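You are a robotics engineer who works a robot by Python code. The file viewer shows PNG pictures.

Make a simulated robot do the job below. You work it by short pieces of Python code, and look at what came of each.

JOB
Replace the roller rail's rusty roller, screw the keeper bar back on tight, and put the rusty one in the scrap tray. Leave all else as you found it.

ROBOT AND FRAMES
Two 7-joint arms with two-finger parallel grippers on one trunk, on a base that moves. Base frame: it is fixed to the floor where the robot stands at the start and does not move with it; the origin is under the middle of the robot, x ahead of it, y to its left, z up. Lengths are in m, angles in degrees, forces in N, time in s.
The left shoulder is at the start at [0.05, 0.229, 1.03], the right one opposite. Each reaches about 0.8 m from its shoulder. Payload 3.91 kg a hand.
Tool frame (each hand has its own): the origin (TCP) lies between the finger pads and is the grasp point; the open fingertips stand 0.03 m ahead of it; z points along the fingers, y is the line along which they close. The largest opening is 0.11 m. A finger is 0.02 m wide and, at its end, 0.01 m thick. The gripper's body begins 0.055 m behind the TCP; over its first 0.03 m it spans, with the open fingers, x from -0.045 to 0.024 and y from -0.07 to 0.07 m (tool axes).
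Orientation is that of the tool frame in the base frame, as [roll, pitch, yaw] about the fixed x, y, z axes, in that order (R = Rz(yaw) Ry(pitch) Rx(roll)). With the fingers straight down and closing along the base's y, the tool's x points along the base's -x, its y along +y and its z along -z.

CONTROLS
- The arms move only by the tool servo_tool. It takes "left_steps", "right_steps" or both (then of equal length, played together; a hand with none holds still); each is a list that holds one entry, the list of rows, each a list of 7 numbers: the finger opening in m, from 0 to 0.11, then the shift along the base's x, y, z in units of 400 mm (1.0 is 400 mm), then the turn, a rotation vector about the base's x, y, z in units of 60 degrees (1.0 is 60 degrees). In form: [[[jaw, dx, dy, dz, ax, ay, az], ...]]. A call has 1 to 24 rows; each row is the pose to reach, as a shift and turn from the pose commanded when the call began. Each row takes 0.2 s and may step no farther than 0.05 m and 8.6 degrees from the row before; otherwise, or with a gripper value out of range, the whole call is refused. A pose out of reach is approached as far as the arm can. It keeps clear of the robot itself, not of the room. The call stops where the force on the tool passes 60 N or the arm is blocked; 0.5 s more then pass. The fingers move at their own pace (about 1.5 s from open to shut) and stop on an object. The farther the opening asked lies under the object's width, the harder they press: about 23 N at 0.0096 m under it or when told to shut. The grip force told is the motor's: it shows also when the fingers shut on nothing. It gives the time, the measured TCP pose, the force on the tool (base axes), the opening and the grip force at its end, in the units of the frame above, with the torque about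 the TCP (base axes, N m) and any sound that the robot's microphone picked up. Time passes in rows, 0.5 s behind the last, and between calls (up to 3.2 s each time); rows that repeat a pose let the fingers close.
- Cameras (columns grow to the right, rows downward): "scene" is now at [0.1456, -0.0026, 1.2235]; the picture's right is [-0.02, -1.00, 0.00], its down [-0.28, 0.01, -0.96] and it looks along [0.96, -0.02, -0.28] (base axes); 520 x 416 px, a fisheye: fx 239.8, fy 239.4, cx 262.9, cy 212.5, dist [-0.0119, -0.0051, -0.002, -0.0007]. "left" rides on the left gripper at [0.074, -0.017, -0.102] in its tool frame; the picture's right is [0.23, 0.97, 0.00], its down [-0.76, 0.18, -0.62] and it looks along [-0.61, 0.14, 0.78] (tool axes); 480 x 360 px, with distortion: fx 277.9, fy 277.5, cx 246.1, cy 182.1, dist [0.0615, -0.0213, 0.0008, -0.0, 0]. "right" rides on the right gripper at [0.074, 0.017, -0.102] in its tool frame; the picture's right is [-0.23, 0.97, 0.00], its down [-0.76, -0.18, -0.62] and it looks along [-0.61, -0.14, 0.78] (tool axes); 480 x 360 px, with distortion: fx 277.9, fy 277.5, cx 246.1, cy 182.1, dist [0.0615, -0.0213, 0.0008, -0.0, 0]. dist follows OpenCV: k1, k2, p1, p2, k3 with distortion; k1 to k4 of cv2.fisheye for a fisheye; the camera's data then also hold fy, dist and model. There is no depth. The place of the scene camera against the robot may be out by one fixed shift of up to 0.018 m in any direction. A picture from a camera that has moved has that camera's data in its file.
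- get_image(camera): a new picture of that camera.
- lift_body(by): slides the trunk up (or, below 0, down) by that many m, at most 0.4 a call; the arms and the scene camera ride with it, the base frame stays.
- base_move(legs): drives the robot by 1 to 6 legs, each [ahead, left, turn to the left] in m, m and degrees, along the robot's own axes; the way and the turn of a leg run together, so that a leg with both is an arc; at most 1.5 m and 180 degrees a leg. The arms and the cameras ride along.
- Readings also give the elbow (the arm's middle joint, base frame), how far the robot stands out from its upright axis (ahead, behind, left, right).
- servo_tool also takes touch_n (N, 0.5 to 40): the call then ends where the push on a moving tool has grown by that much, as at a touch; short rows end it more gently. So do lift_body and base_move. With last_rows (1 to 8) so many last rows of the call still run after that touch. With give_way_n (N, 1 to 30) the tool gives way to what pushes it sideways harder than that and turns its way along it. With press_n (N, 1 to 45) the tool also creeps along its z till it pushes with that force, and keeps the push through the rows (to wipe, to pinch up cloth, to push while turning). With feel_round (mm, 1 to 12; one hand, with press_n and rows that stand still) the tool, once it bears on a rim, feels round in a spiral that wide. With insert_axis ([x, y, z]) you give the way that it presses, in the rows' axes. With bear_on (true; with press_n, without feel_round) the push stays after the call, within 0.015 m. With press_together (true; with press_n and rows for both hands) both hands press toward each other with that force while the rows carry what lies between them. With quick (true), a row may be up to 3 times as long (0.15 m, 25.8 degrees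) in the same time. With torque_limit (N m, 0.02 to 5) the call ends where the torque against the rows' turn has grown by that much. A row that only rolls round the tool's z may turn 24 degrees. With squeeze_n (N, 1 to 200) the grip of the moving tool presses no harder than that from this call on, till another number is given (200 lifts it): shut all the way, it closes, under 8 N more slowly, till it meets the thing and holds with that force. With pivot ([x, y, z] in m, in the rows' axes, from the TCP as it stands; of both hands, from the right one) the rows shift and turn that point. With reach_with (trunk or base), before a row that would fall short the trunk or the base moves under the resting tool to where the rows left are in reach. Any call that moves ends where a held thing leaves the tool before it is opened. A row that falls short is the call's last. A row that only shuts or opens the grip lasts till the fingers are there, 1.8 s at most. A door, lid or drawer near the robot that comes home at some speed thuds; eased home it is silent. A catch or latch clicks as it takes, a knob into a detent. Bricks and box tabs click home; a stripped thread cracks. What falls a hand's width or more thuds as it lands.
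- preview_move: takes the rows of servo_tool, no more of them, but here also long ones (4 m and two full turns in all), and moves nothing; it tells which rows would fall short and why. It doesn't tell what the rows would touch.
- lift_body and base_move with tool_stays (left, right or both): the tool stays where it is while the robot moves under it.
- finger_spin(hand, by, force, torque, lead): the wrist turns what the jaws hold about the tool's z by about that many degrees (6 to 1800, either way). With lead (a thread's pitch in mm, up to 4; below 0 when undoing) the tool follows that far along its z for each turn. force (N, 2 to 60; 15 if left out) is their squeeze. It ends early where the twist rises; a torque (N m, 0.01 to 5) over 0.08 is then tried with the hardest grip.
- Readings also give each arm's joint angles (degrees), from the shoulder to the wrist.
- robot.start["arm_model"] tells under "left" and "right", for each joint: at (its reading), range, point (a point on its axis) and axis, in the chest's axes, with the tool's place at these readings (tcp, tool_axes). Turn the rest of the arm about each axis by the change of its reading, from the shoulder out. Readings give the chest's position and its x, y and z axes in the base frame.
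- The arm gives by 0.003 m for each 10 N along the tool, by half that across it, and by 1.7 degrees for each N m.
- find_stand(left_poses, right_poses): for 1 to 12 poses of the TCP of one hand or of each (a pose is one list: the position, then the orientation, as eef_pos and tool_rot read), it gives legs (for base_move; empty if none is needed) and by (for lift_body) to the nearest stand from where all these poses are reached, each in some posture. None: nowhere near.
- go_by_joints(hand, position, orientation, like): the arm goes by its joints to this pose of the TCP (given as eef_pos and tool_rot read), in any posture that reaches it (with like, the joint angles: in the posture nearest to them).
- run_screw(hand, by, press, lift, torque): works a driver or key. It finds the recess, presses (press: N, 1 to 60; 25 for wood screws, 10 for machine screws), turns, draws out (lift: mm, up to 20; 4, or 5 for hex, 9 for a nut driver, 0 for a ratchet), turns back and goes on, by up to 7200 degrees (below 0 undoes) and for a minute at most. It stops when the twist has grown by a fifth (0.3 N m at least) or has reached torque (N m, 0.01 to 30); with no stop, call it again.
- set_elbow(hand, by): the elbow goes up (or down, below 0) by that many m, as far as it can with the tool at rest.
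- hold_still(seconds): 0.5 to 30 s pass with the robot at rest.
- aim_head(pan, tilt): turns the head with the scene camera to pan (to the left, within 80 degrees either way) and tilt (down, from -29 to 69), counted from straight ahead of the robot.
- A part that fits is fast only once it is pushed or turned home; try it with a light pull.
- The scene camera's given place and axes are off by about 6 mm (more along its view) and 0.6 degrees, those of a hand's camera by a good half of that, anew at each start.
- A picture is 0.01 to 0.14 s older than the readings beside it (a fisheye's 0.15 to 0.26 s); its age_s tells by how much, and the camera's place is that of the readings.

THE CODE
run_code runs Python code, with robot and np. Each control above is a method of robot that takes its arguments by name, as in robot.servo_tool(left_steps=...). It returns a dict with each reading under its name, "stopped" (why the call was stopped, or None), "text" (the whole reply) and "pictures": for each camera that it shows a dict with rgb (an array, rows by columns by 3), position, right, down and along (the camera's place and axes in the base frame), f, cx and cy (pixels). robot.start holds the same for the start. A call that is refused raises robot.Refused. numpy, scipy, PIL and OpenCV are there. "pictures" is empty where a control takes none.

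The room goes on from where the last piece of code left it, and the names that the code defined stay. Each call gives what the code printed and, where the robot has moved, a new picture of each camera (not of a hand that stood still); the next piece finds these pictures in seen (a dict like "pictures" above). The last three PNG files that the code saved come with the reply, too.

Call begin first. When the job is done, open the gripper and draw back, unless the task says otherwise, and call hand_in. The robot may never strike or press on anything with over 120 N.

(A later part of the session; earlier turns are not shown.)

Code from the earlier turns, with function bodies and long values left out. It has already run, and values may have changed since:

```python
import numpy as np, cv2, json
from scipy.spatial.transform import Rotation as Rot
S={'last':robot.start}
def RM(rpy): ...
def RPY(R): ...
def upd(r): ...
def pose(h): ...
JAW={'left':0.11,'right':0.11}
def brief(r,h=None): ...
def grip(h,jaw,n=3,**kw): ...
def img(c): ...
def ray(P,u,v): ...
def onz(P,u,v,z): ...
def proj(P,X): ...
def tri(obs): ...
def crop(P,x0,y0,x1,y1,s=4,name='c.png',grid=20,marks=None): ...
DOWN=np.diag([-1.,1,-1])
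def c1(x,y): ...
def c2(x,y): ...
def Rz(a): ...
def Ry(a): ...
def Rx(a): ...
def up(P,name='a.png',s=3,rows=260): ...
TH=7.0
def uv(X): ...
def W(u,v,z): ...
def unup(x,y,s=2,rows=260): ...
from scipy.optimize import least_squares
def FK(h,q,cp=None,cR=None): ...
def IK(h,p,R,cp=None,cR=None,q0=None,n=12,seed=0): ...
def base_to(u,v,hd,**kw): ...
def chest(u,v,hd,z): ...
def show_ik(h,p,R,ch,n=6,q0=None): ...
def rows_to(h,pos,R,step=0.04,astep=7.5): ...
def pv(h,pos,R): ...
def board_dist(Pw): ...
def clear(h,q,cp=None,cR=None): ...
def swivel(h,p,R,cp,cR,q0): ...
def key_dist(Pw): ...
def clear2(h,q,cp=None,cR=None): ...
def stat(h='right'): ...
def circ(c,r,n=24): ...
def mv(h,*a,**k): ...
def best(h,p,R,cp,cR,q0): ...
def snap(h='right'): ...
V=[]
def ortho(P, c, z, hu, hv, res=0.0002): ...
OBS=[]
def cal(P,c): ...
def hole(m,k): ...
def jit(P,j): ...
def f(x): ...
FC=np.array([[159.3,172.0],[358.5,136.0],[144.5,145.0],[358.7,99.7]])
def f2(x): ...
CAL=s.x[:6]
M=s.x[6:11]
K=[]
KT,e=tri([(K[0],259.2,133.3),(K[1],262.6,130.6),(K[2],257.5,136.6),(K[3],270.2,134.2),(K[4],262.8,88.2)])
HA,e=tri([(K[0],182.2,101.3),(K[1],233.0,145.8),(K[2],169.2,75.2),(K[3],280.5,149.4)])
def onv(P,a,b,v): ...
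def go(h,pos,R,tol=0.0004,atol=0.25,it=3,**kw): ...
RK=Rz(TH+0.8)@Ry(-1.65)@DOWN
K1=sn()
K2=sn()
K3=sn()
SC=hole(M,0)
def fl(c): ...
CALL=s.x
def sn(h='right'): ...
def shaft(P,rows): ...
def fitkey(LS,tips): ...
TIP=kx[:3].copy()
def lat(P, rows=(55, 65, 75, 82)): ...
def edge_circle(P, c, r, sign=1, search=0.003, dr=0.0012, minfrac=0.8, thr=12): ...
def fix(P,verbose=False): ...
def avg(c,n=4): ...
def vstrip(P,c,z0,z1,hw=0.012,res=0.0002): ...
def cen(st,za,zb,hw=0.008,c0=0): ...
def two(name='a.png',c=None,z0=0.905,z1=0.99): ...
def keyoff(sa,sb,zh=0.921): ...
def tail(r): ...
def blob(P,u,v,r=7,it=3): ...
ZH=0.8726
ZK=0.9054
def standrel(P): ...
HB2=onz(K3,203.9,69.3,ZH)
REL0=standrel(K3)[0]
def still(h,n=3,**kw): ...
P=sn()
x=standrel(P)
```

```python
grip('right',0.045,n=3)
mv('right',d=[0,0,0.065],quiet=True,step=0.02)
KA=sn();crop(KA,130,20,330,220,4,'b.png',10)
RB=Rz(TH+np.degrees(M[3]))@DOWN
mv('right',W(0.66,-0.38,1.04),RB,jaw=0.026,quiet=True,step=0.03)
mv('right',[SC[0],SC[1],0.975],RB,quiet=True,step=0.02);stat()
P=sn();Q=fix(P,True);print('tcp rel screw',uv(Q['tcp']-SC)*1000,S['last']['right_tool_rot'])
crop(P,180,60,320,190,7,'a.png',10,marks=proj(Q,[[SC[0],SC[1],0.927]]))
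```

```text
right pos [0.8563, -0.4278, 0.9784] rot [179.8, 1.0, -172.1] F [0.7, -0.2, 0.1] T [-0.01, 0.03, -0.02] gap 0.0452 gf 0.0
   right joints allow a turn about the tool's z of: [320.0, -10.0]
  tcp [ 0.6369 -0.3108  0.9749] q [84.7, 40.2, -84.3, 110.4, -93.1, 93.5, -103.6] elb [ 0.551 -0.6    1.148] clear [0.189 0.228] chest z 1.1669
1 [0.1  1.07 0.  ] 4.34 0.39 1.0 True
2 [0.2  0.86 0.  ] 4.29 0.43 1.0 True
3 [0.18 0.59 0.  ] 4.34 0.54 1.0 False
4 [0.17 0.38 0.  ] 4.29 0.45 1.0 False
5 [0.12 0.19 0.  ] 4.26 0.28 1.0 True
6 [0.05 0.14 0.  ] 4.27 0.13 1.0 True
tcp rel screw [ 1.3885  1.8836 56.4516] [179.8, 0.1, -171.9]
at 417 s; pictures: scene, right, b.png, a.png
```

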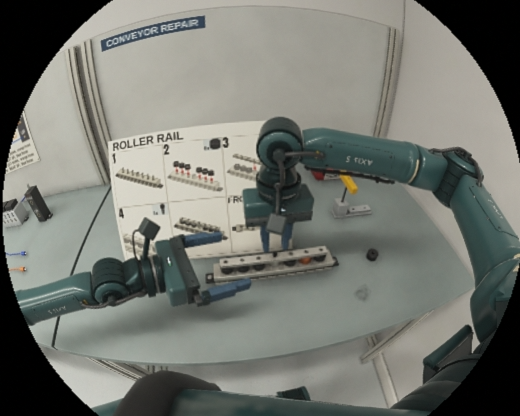

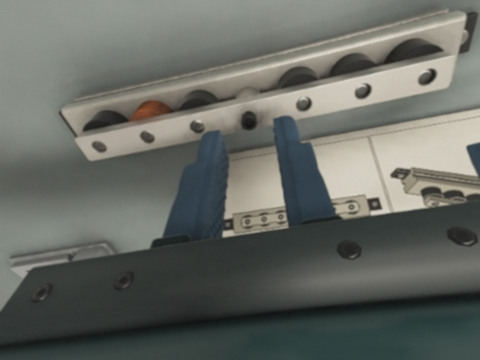

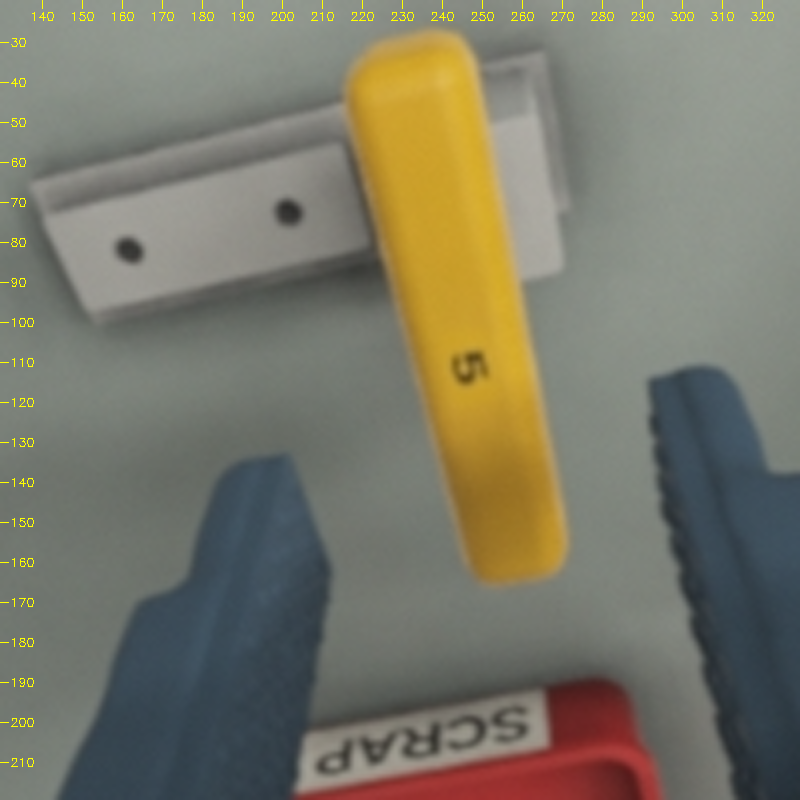

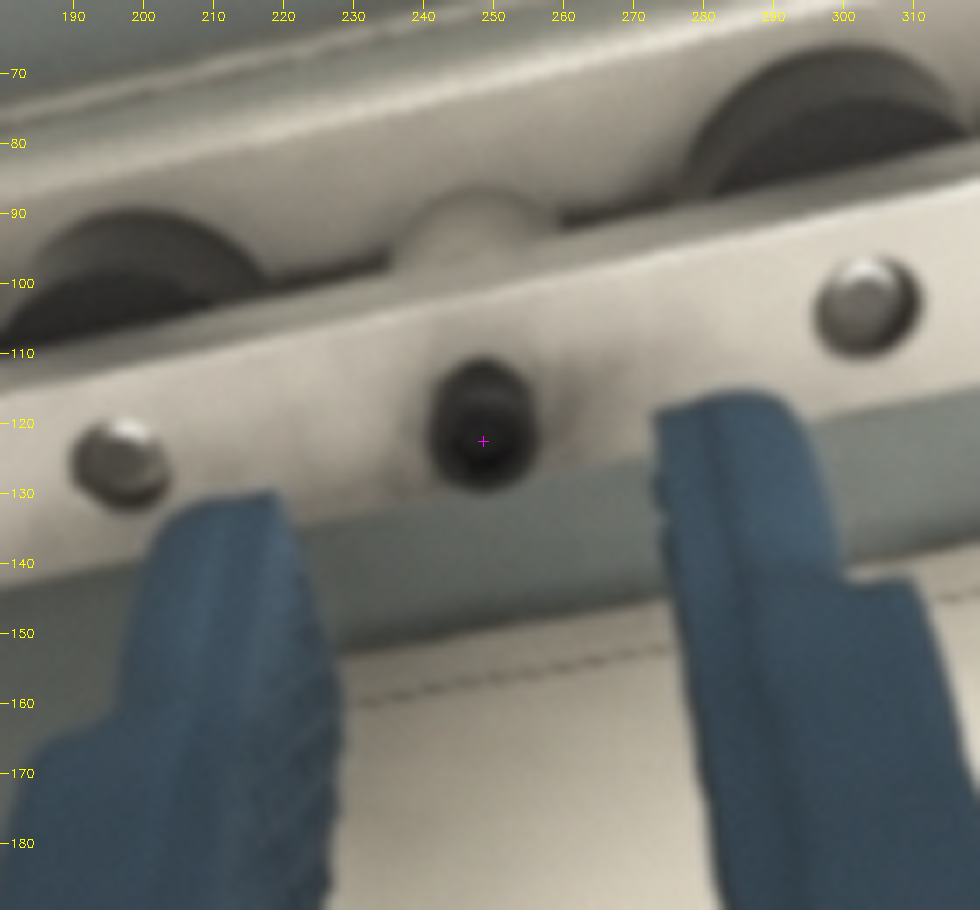

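```python
d=SC-Q['tcp'];d[2]=-0.018
mv('right',d=d,quiet=True,step=0.01)
r=mv('right',d=[0,0,-0.016],step=0.0016,touch_n=3)
P=sn();Q=fix(P);print('tcp rel screw',uv(Q['tcp']-SC)*1000,'reading z',P['tcp'][2],Q['n'])
ZT=P['tcp'][2]
mv('right',d=[0,0,0.0025],quiet=True)
P=sn();Q=fix(P);print('tcp rel screw',uv(Q['tcp']-SC)*1000,'reading z',P['tcp'][2],Q['n'],'tip',uv(Q['tcp']+0.026*Q['R'][:,2]-SC)*1000)
crop(P,180,80,320,200,7,'a.png',10,marks=proj(Q,[[SC[0],SC[1],0.927]]))
Pl=sn('left');crop(Pl,190,30,310,140,8,'b.png',10)
```

```text
right pos [0.6686, -0.2345, 0.9465] rot [179.9, 0.1, -171.9] F [-0.4, -0.9, 0.6] T [-0.02, -0.02, -0.01] gap 0.0267 gf 0.3
STOPPED stopped in row 8 (right hand): the force on the tool changed by as much as was asked; the commanded pose now lies on the row's line, as far along as the tool got
   right joints allow a turn about the tool's z of: [280.0, -60.0] | stopped in row 8 (right hand): the force on the tool changed by as much as was asked; the commanded pose now lies on the row's line, as far along as the tool got
tcp rel screw [-0.7879  0.3971 28.9986] reading z 0.9465 5
tcp rel screw [ 0.2921 -0.864  30.1542] reading z 0.9487 5 tip [ 0.3347 -0.7722  4.1544]
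at 422 s; pictures: scene, right, a.png, b.png
```

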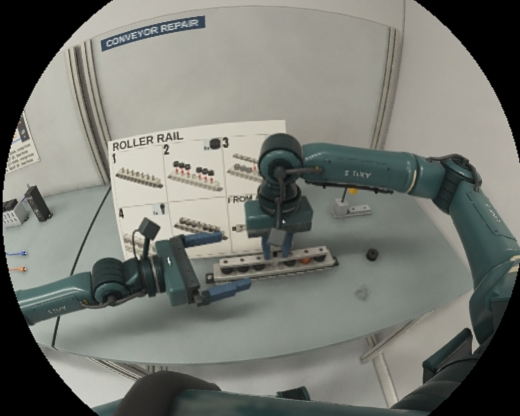

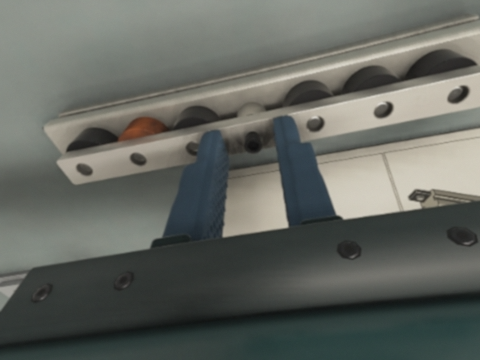

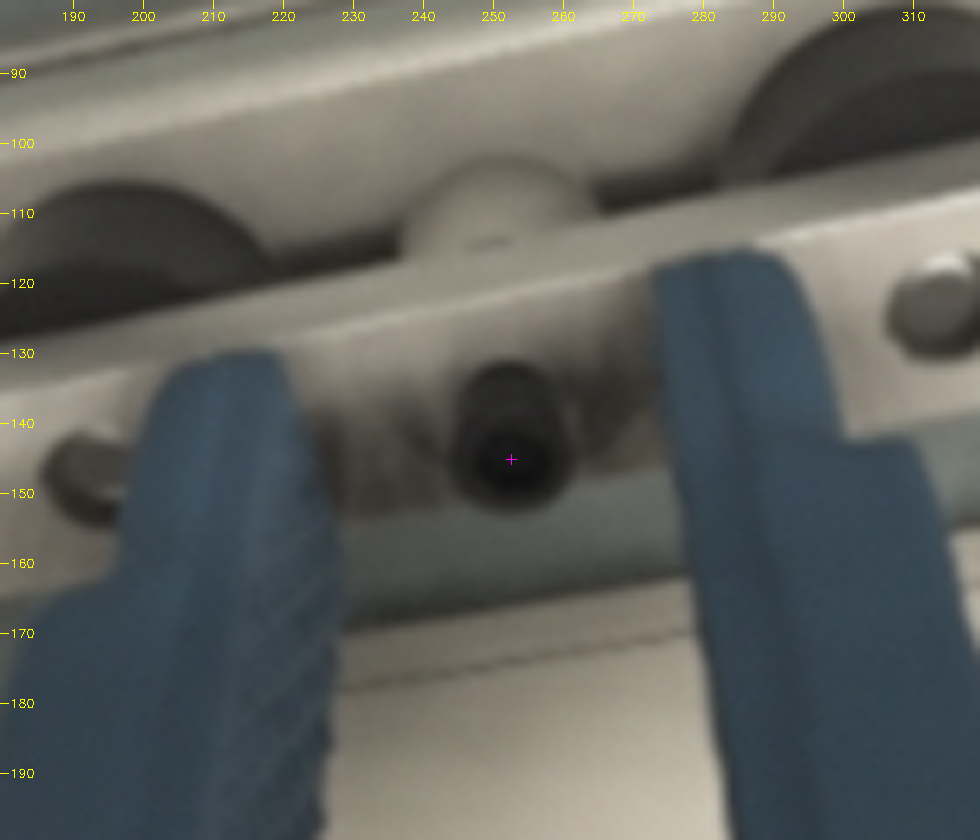

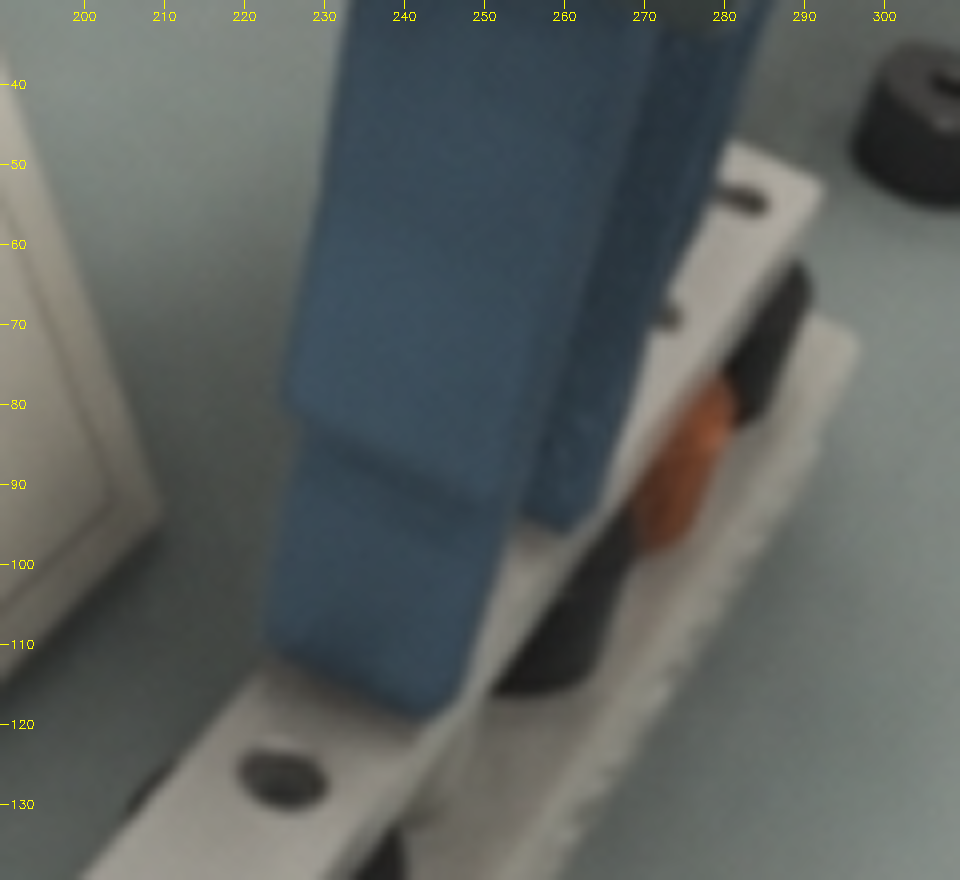

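```python
mv('right',d=W(-0.0002,0.0006,0.001),quiet=True)
r=upd(robot.finger_spin(hand='right',by=-1440,force=15,lead=-1.0));tail(r)
P=sn();crop(P,180,80,320,200,7,'a.png',10)
sa,sb=two('b.png',z1=0.96)
```

```text
['clock: 460.3', 'right_eef_pos: [0.6679, -0.2325, 0.957]', 'right_tool_rot: [-179.7, 0.3, -130.8]', 'right_force: [0.1, 0.3, -0.1]', 'right_torque: [0.03, -0.02, 0.02]', 'right_finger_gap: 0.0091', 'right_grasp_force: 13.9', 'right_joint angles: [78.3, 39.8, -80.0, 110.7, -97.9, 95.4, -144.8]', 'fingers rolled: -580.0', 'strokes: 4', 'stopped: it has come off its thread and is still held']
at 461 s; pictures: scene, right, a.png, b.png
```

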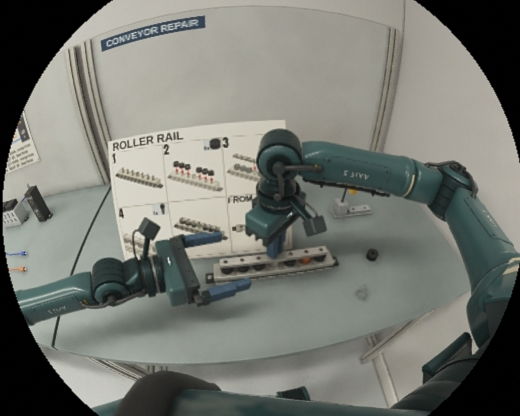

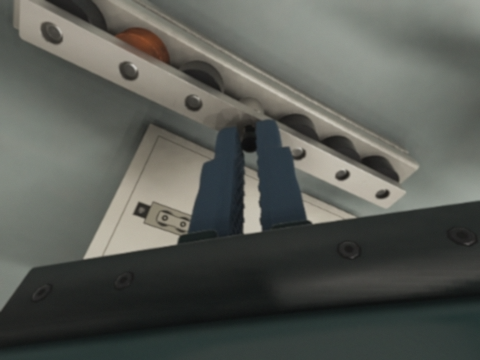

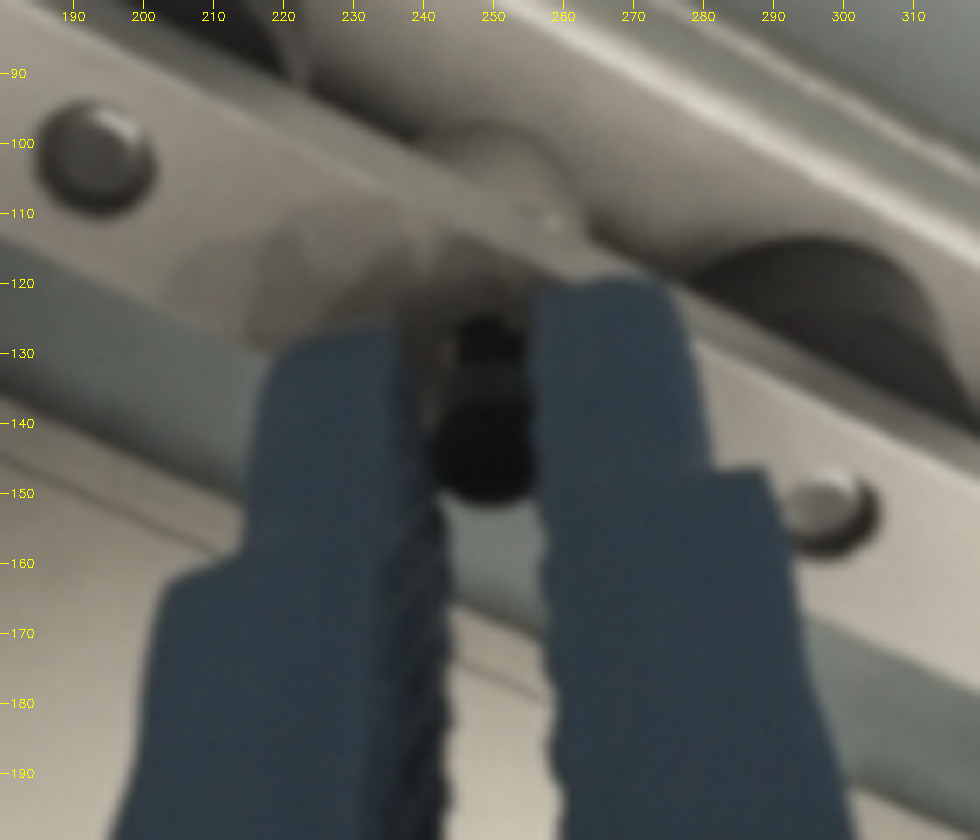

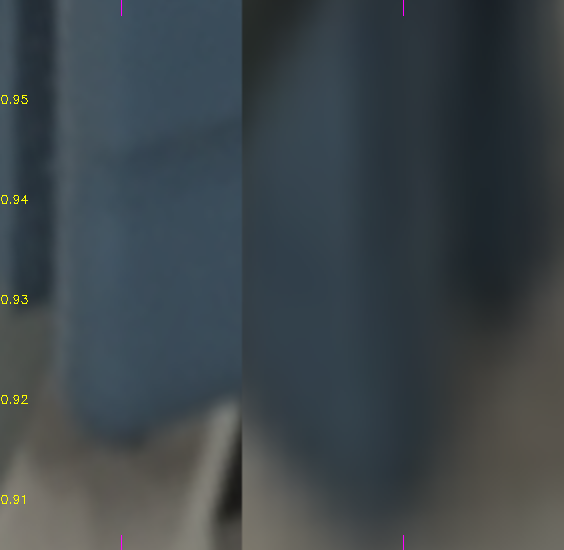

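```python
JAW['right']=0.0
SCR0=sn()
r=mv('right',d=[0,0,0.025],step=0.004,touch_n=5)
SCR1=sn();crop(SCR1,180,80,320,200,7,'a.png',10)
mv('right',R=Rz(TH-74)@DOWN,quiet=True)
sa,sb=two('b.png',z1=0.97);print(uv(pose('right')[0]))
```

```text
right pos [0.667, -0.2328, 0.9829] rot [-179.7, 0.4, -130.8] F [0.2, 0.3, 0.1] T [-0.05, -0.01, 0.04] gap 0.0091 gf 22.7
   right joints allow a turn about the tool's z of: [320.0, -20.0]
[ 0.6366 -0.3129  0.9809]
at 468 s; pictures: scene, right, a.png, b.png
```

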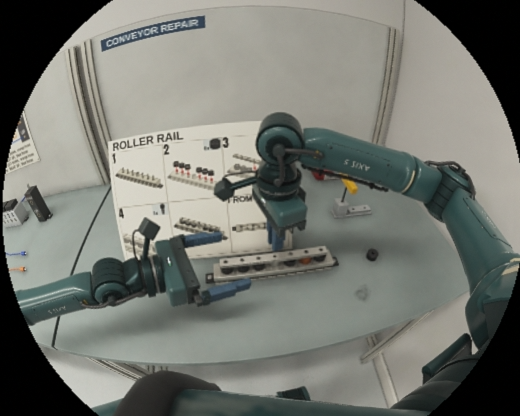

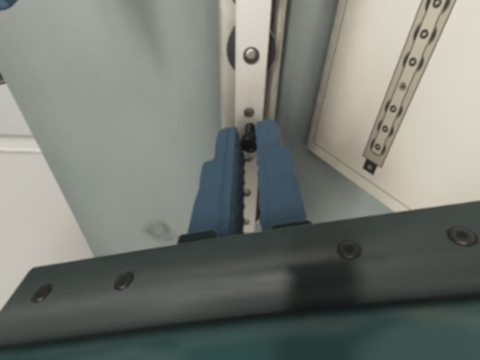

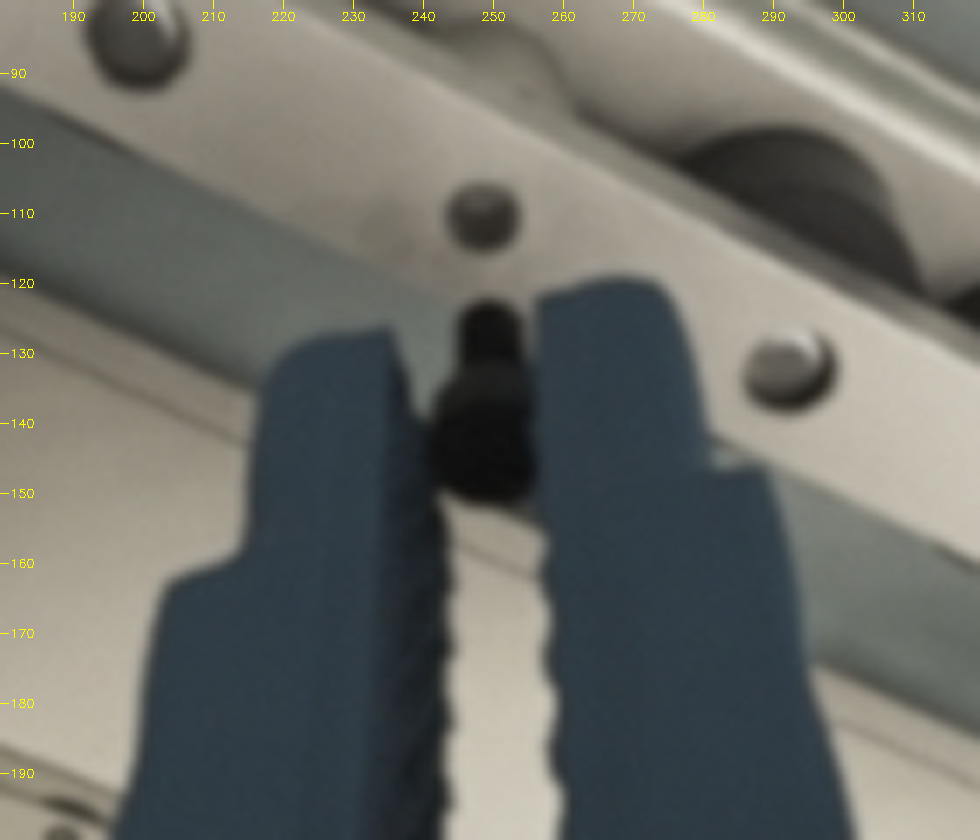

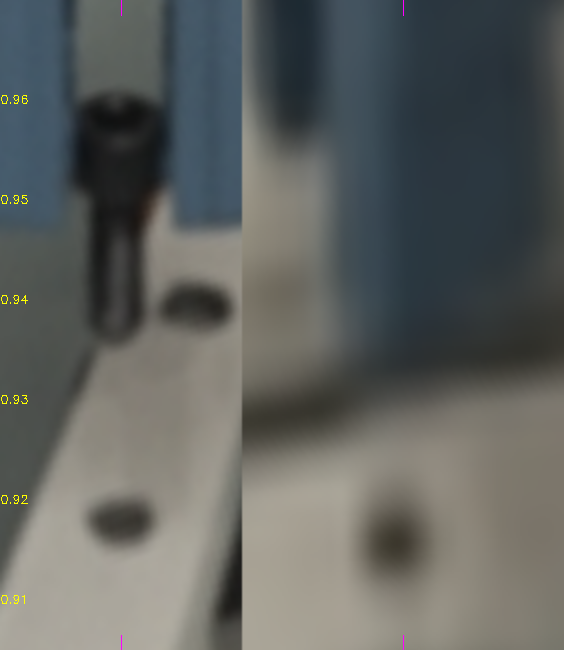

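```python
def intool(P,u,v,zt):
    o,d=ray(P,u,v);o=P['R'].T@(o-P['tcp']);d=P['R'].T@d;return o+d*(zt-o[2])/d[2]
print('tip',intool(SCR1,249.6,126.8,0.044)*1000,'head',intool(SCR1,249.7,144,0.023)*1000)
Q=fix(SCR0);print('axis in tool at SCR0',Q['R'].T@(np.array([SC[0],SC[1],Q['tcp'][2]-0.044])-Q['tcp'])*1000,Q['n'])
X=edge_circle(fix(SCR1),SC,0.0033,dr=0.001);print('bar screw hole',uv(X[0]),X[1:])
STIP=intool(SCR1,249.6,126.8,0.044)
mv('right',W(0.62,-0.40,1.07),Rz(TH-90)@DOWN,quiet=True,step=0.03)
mv('right',W(0.70,-0.60,1.07),Rz(TH-190)@DOWN,quiet=True,step=0.03,astep=8.4);stat()
RH=Rz(TH-270)@DOWN
mv('right',W(0.80,-0.63,1.05),RH,quiet=True,step=0.03,astep=8.4);stat()
mv('right',W(0.801,-0.617,0.965),RH,step=0.015);stat()
P=sn();crop(P,180,30,320,200,6,'a.png',10,marks=proj(P,[HA,HB2]))
```

```text
tip [-0.7397 -0.0174 44.    ] head [ 0.1356  0.1044 23.    ]
axis in tool at SCR0 [ 1.49   -2.1258 44.0004] 5
bar screw hole [ 0.6355 -0.3133  0.9179] (np.float64(0.0033091129652330653), np.float64(0.061155564264039015), np.float64(1.0))
  tcp [ 0.6997 -0.6035  1.0665] q [89.4, 71.7, -74.2, 92.0, -89.6, 105.0, 38.3] elb [ 0.433 -0.722  1.176] clear [0.301 0.278] chest z 1.173
  tcp [ 0.7988 -0.6293  1.0499] q [89.2, 54.6, -74.0, 58.8, -98.5, 102.4, 100.5] elb [ 0.506 -0.664  1.177] clear [0.284 0.258] chest z 1.173
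right pos [0.8694, -0.5121, 0.9659] rot [179.8, 0.2, -83.1] F [-0.8, -0.3, 0.5] T [0.04, -0.01, 0.01] gap 0.0091 gf 23.0
   right joints allow a turn about the tool's z of: [70.0, -270.0]
  tcp [ 0.8005 -0.6142  0.9659] q [79.8, 54.2, -75.0, 60.4, -98.4, 93.0, 103.1] elb [ 0.504 -0.659  1.146] clear [0.25  0.187] chest z 1.173
at 477 s; pictures: scene, right, a.png
```

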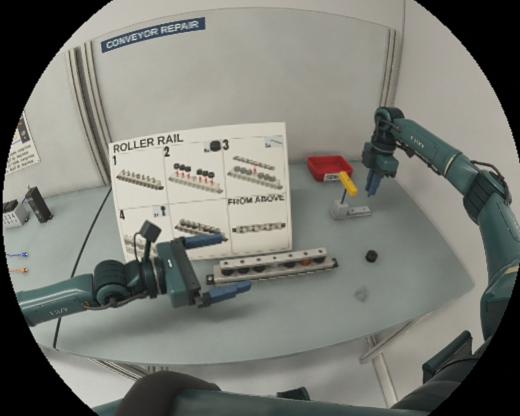

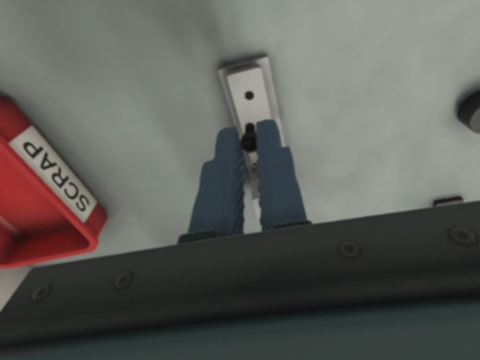

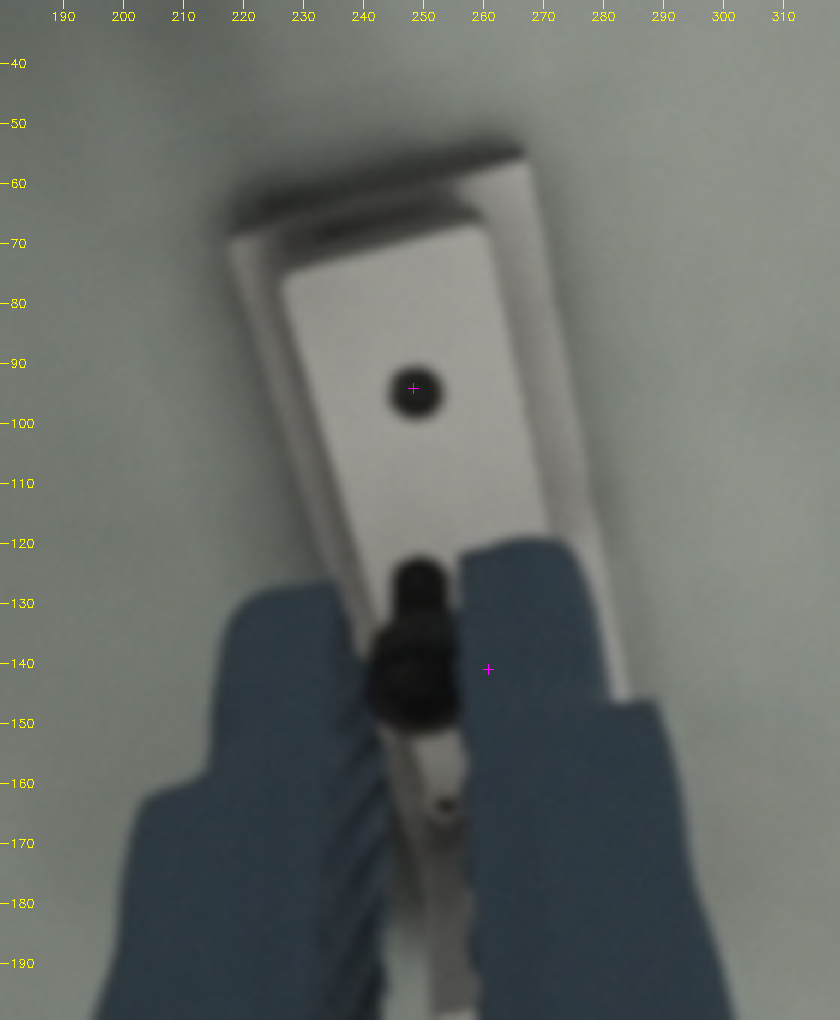

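```python
Q=fix(SCR0,True);print(uv(Q['tcp']-SCR0['tcp'])*1000,proj(Q,SC),proj(SCR0,SC),uv(SCR0['tcp']))
crop(SCR0,180,80,320,180,7,'a.png',10,marks=np.vstack([proj(Q,[hole(M,k) for k in range(7)]),proj(Q,circ(SC,0.0033,8))]))
X=edge_circle(P,HA,0.0033,dr=0.001);print(uv(X[0]),X[1:])
```

```text
1 [-0.29 -1.27  0.  ] 4.2 0.21 1.0 True
2 [-0.26 -1.13  0.  ] 4.26 0.27 1.0 True
3 [-0.28 -0.73  0.  ] 4.06 0.32 0.75 False
4 [-0.19 -1.36  0.  ] 4.49 0.4 0.92 True
5 [-0.14 -1.43  0.  ] 4.4 0.4 0.94 True
6 [-0.06 -1.67  0.  ] 4.37 0.28 1.0 True
[ 0.3605  1.3171 -0.3675] [[248.7016 129.9637]] [[250.5065 131.2265]] [ 0.6346 -0.3122  0.957 ]
[ 0.8012 -0.6155  0.8726] (np.float64(0.0030934258744922975), np.float64(0.052273251328192334), np.float64(1.0))
at 477 s; pictures: a.png
```

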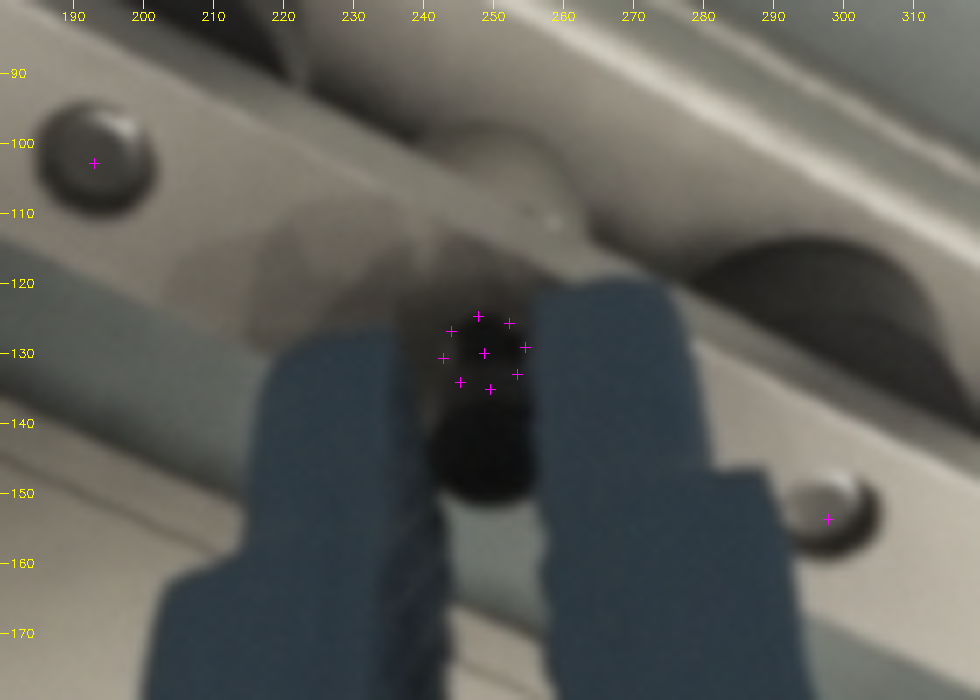

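```python
for n,Pp in [('SCR0',SCR0),('SCR1',SCR1),('P',P),('K3',K3),('K2',K2),('KA',KA)]+[('K%d'%i,K[i]) for i in range(5)]:
    print(n,(Pp['R'].T@(Pp['position']-Pp['tcp'])*1000).round(2),(Pp['R'].T@Pp['along']).round(4))
for v in V: print((v['R'].T@(v['position']-v['tcp'])*1000).round(2),(v['R'].T@v['along']).round(4),(v['R'].T@v['right']).round(4))
r=robot.get_image(camera='right');print(r.keys());print(r['text'])
```

```text
SCR0 [  73.88   13.73 -102.53] [-0.6033 -0.1429  0.7845]
SCR1 [  72.4    15.36 -102.75] [-0.6024 -0.1421  0.7855]
P [  74.41   14.73 -102.88] [-0.6    -0.144   0.7868]
K3 [  73.06   13.6  -102.82] [-0.6028 -0.1404  0.7854]
K2 [  72.85   14.03 -102.36] [-0.6035 -0.1414  0.7847]
KA [  72.1    15.44 -101.09] [-0.6037 -0.1448  0.7839]
K0 [  72.28   14.97 -102.16] [-0.6028 -0.1429  0.785 ]
K1 [  70.96   14.58 -102.09] [-0.6051 -0.1393  0.7838]
K2 [  72.92   15.52 -103.2 ] [-0.6011 -0.1386  0.7871]
K3 [  73.35   15.95 -103.97] [-0.6024 -0.1407  0.7856]
K4 [  71.96   15.52 -103.01] [-0.6011 -0.1419  0.7865]
[  72.35   16.63 -101.23] [-0.6064 -0.1438  0.782 ] [-0.2277  0.9738  0.0022]
[  73.89   15.77 -100.58] [-0.6065 -0.1404  0.7827] [-0.2268  0.974  -0.0011]
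[ 74.79  17.3  -99.47] [-0.6078 -0.1427  0.7811] [-0.2281  0.9735  0.0003]
[  72.58   15.92 -100.75] [-0.6084 -0.1415  0.7809] [-0.2267  0.974  -0.0002]
[  72.62   18.43 -101.85] [-0.6081 -0.1449  0.7805] [-0.2266  0.974   0.0043]
dict_keys(['stopped', 'text', 'taken', 'pictures'])
taken
at 477 s; pictures: none, as the robot has not moved
```

```python
def Mc(P): return np.stack([P['right'],P['down'],P['along']],1)
def ortho_R(A): U,_,Vt=np.linalg.svd(A);return U@Vt
CAL_OLD=CAL.copy()
pics=[cal(v,CAL) for v in V]+K+[SCR0,SCR1,P,K2,K3,KA,K1]
Tn_p=np.mean([p['R'].T@(p['position']-p['tcp']) for p in pics],0);Tn_R=ortho_R(np.mean([p['R'].T@Mc(p) for p in pics],0));print(Tn_p*1000)
def fuse(Pp):
    R2=ortho_R(Mc(Pp))@Tn_R.T;t2=Pp['position']-R2@Tn_p
    return (Pp['tcp']+t2)/2,ortho_R((R2+Pp['R'])/2)
def setcam(Pp,t,R,c):
    Q=dict(Pp);Q['tcp']=t;Q['R']=R;Q['position']=t+R@(Tn_p+c[:3]);Q['right'],Q['down'],Q['along']=(R@Tn_R@Rot.from_rotvec(c[3:6]).as_matrix()).T;return Q
views=pics[:10]+[SCR1,P,K3];base=[fuse(p) for p in views]
obs=[(i,('h',k),q) for _,k,q,i in OBS]
for i,nm,q in [(5,'5',(259.2,133.3)),(6,'5',(262.6,130.6)),(7,'5',(257.5,136.6)),(8,'5',(270.2,134.2)),(9,'5',(262.8,88.2)),(5,'A',(182.2,101.3)),(6,'A',(233.0,145.8)),(7,'A',(169.2,75.2)),(8,'A',(280.5,149.4)),(11,'A',(248.8,94.9)),(12,'A',(165.3,78.8)),(5,'B',(216.8,93.2)),(7,'B',(209.3,79.8)),(12,'B',(203.9,69.3))]:
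    if nm!='5': q=blob(views[i],*q)
    obs.append((i,nm,np.array(q)))
for k in range(1,7):
    r=edge_circle(SCR1,hole(M,k),0.0044)
    if r is not None and r[3]>0.9 and r[2]<0.45: obs.append((10,('h',k),proj(SCR1,r[0])[0]))
nv=len(views)
def fb(x):
    c,m,pts,g,J=x[:6],x[6:11],dict(zip('5AB',x[11:20].reshape(3,3))),x[20],x[21:].reshape(-1,6)
    Ps=[setcam(views[i],base[i][0]+J[i,:3],Rot.from_rotvec(J[i,3:]).as_matrix()@base[i][1],c) for i in range(nv)]
    r=[(proj(Ps[i],hole(m,n[1]) if isinstance(n,tuple) else pts[n])[0]-q)/0.3 for i,n,q in obs]
    P0=setcam(views[0],np.zeros(3),np.eye(3),c)
    tips=[[sx*.01,sy*(.055+g),.03] for sx in(-1,1) for sy in(-1,1)]
    return np.r_[np.ravel(r),(proj(P0,tips)-FC).ravel()/0.7,g/0.001,c[:3]/0.004,c[3:]/0.008,J[:,:3].ravel()/0.0005,J[:,3:].ravel()/0.0015]
s=least_squares(fb,np.r_[np.zeros(6),M,KT,HA,HB2,0,np.zeros(6*nv)],x_scale=0.001,max_nfev=15)
CT=s.x[:6];M=s.x[6:11];HA=s.x[14:17];HB2=s.x[17:20];SC=hole(M,0)
print('cam in tool',(Tn_p+CT[:3])*1000,np.degrees(CT[3:]),'M',M,np.degrees(M[3]),uv(HA),uv(HB2),'g',s.x[20])
no=2*len(obs);print('rms px',np.sqrt(np.mean(s.fun[:no]**2))*.3,'finger',s.fun[no:no+8]*.7,'jit',s.x[21:].reshape(-1,6).std(0)*1000)
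def sn(h='right'):
    Pp=snap(h);Pp['rt']=pose('right')
    if h=='left': return cal(Pp,CALL)
    Pp=cal(Pp,CAL_OLD);return setcam(Pp,*fuse(Pp),CT)
def re(Pp): return setcam(Pp,*fuse(Pp),CT)
print('tip',intool(re(SCR1),249.6,126.8,0.044)*1000,'head',intool(re(SCR1),249.7,144,0.023)*1000)
Q=fix(re(SCR0));print('axis in tool at SCR0',Q['R'].T@(SC-Q['tcp'])*1000,Q['n'])
```

```text
[  72.4365   14.7959 -102.6207]
cam in tool [  73.5443   15.2807 -100.5066] [-0.2102  0.0458 -0.0173] M [ 0.6358 -0.3131  0.9146  0.0203  0.0337] 1.1606009154770967 [ 0.801  -0.6153  0.8727] [ 0.8002 -0.5752  0.8729] g 0.0008237293846907904
rms px 0.09575353860834442 finger [ 0.6577  1.2955 -0.4314 -0.4517 -0.0386 -0.7802  0.4639 -0.3025] jit [0.3306 0.3137 0.2833 0.3828 0.2899 0.2576]
tip [ 0.7094  0.1329 44.    ] head [ 1.8259  0.2972 23.    ]
axis in tool at SCR0 [-0.1173 -0.5669 41.9305] 4
at 477 s; pictures: none, as the robot has not moved
```

```python
s=least_squares(lambda x:np.r_[fb(x),(x[8]-0.9165)/0.0007],s.x,x_scale=0.001,max_nfev=10)
CT=s.x[:6];M=s.x[6:11];HA=s.x[14:17];HB2=s.x[17:20];SC=hole(M,0);KT=s.x[11:14]
print('cam in tool',(Tn_p+CT[:3])*1000,np.degrees(CT[3:]),'M',M,np.degrees(M[3]),uv(HA),uv(HB2),uv(KT),s.fun[no:no+8]*.7)
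STIP=intool(re(SCR1),249.6,126.8,0.044);print('tip',STIP*1000,'head',intool(re(SCR1),249.7,144,0.023)*1000)
def tiprel(P,T,c,r):
    X=edge_circle(P,c,r,dr=0.001);t=P['tcp']+P['R']@T;return t-X[0],X
P=sn();e,X=tiprel(P,STIP,HA,0.0031);print(uv(e)*1000,X[1:])
mv('right',d=-e+[0,0,0.016],quiet=True,step=0.01)
P=sn();e,X=tiprel(P,STIP,HA,0.0031);print(uv(e)*1000,X[1:],S['last']['right_tool_rot'])
crop(P,200,70,300,170,8,'a.png',10,marks=proj(P,[X[0],P['tcp']+P['R']@STIP]))
```

```text
cam in tool [  73.6231   15.3408 -100.5722] [-0.2723  0.0352 -0.0112] M [ 0.6356 -0.313   0.9156  0.02    0.0336] 1.146131941304929 [ 0.801  -0.6152  0.8732] [ 0.8002 -0.5752  0.8734] [ 0.7964 -0.5303  0.9863] [ 0.6528  1.0675 -0.4596 -0.6992 -0.0509 -0.9841  0.4388 -0.5377]
tip [ 0.5672  0.1173 44.    ] head [ 1.6949  0.2863 23.    ]
[-0.123  -0.7765 49.2412] (np.float64(0.003049307897418106), np.float64(0.04262108963032425), np.float64(1.0))
[-0.5115  0.883  14.2433] (np.float64(0.0030787862012886364), np.float64(0.05603015168430949), np.float64(1.0)) [179.8, 0.3, -83.2]
at 480 s; pictures: scene, right, a.png
```

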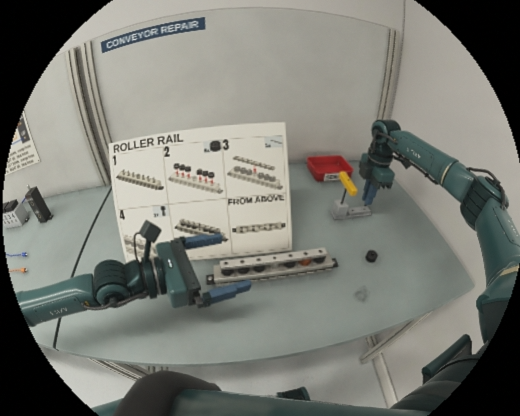

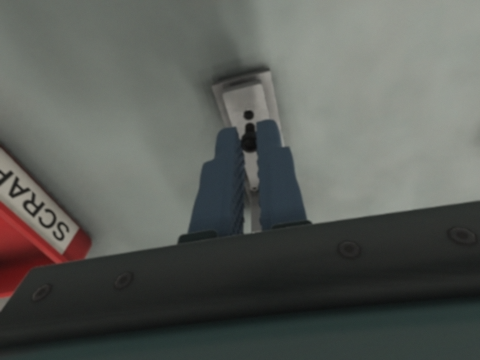

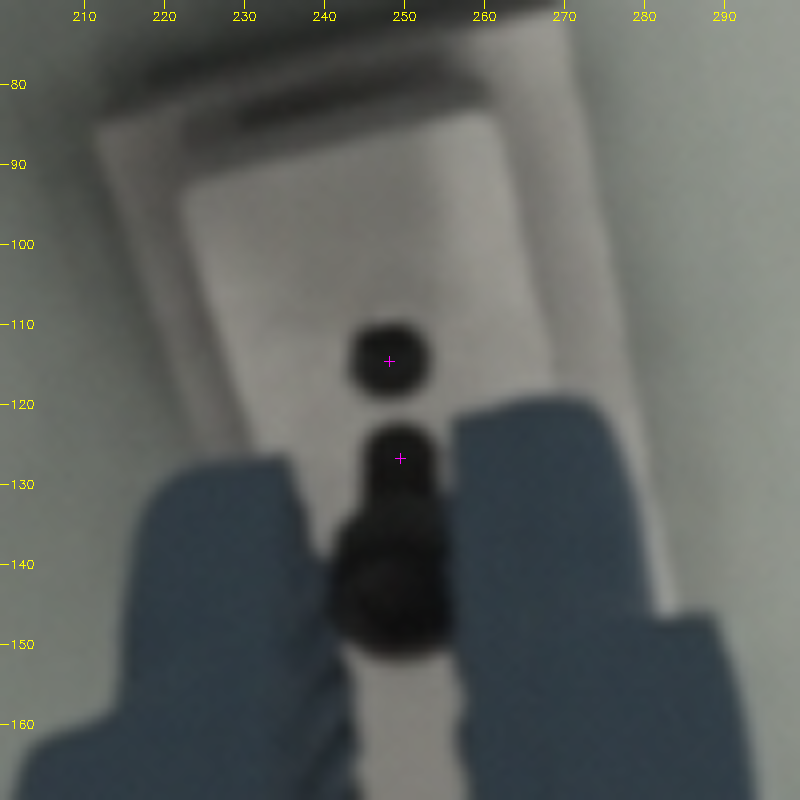

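```python
mv('right',d=-e+[0,0,0.010],quiet=True,step=0.003)
P=sn();crop(P,200,70,300,170,8,'a.png',10)
r=mv('right',d=[0,0,-0.020],step=0.001,touch_n=2.5)
P=sn();print('tip z rel',(P['tcp']+P['R']@STIP-HA)*1000);crop(P,200,70,300,170,8,'b.png',10)
```

```text
right pos [0.8704, -0.5124, 0.9109] rot [179.8, 0.3, -83.1] F [-1.2, 0.8, 0.2] T [-0.01, -0.03, 0.05] gap 0.0091 gf 23.9
STOPPED stopped in row 19 (right hand): the force on the tool changed by as much as was asked; the commanded pose now lies on the row's line, as far along as the tool got
   right joints allow a turn about the tool's z of: [70.0, -270.0] | stopped in row 19 (right hand): the force on the tool changed by as much as was asked; the commanded pose now lies on the row's line, as far along as the tool got
tip z rel [ 0.6676 -0.5735 -5.5298]
at 485 s; pictures: scene, right, a.png, b.png
```

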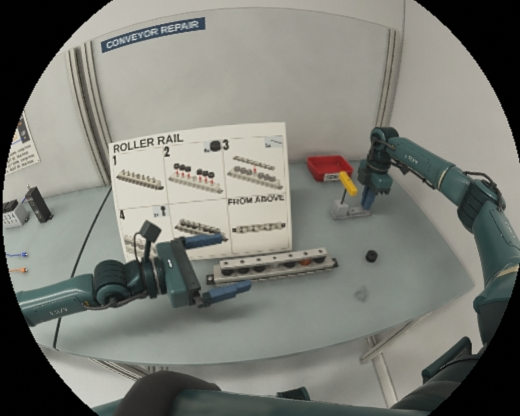

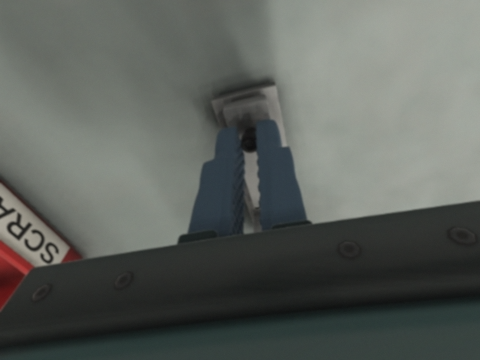

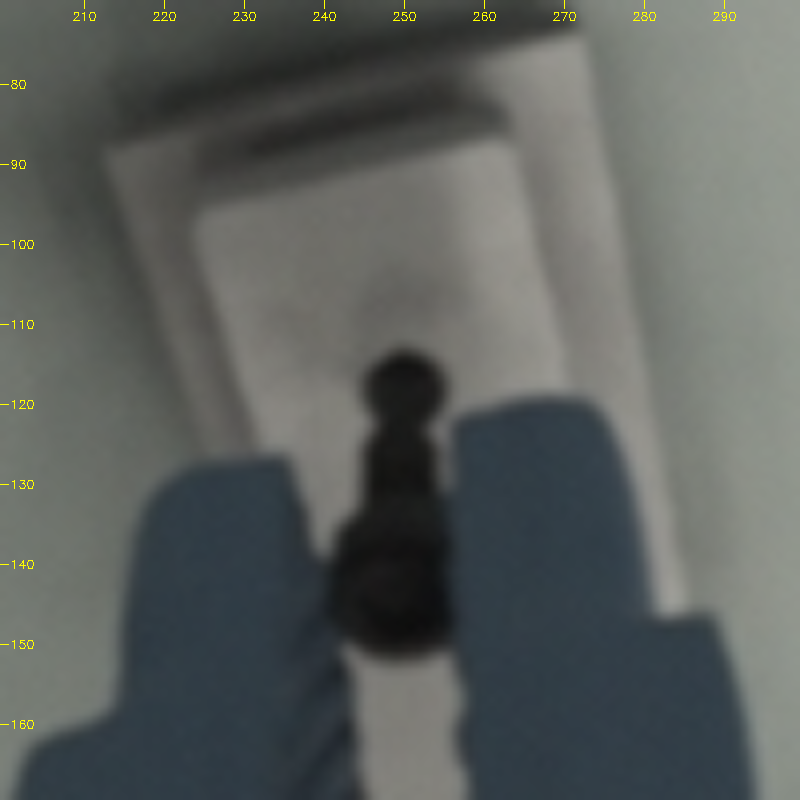

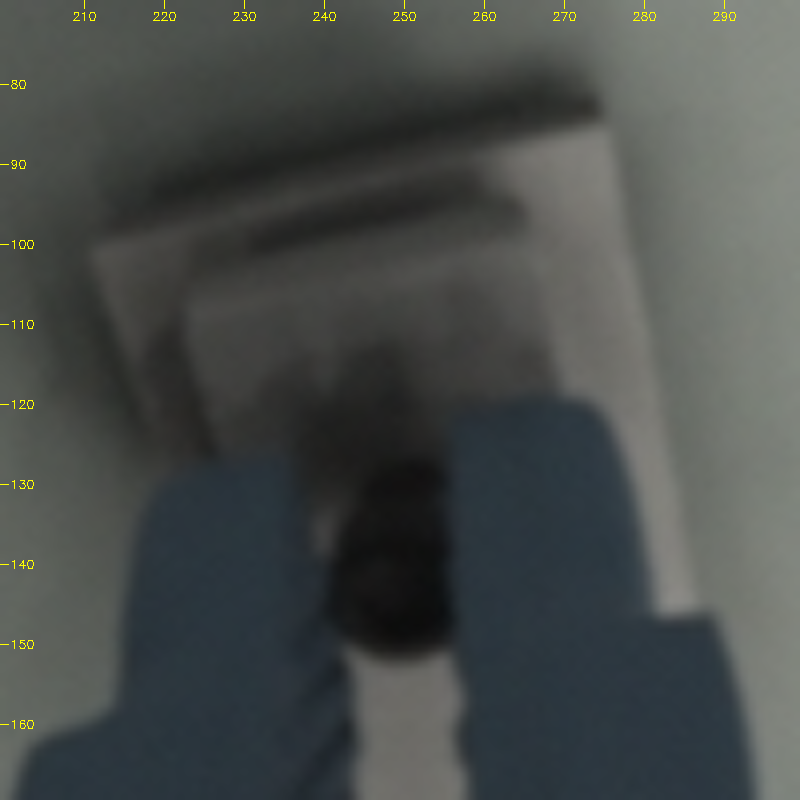

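```python
r=mv('right',d=[0,0,-0.006],step=0.0007,touch_n=4)
HOLD=sn();print('tip z rel',(HOLD['tcp']+HOLD['R']@STIP-HA)*1000)
if r['stopped']:
    grip('right',0.022,n=3)
    HOLD2=sn();crop(HOLD2,200,70,300,170,8,'a.png',10)
    mv('right',d=[0,0,0.04],quiet=True,step=0.01)
    HOLD3=sn();crop(HOLD3,200,60,300,160,8,'b.png',10)
```

```text
right pos [0.8703, -0.5125, 0.9109] rot [179.8, 0.3, -83.1] F [0.5, 0.5, 0.1] T [-0.03, -0.02, -0.01] gap 0.0091 gf 23.1
STOPPED stopped in row 6 (right hand): the force on the tool changed by as much as was asked; the commanded pose now lies on the row's line, as far along as the tool got
   right joints allow a turn about the tool's z of: [70.0, -270.0] | stopped in row 6 (right hand): the force on the tool changed by as much as was asked; the commanded pose now lies on the row's line, as far along as the tool got
tip z rel [ 0.5596 -0.5687 -5.5277]
right pos [0.8703, -0.5125, 0.9109] rot [179.8, 0.3, -83.1] F [0.8, 0.3, -0.6] T [0.03, -0.01, -0.02] gap 0.0217 gf 0.0
   right joints allow a turn about the tool's z of: [70.0, -270.0]
at 491 s; pictures: scene, right, a.png, b.png
```

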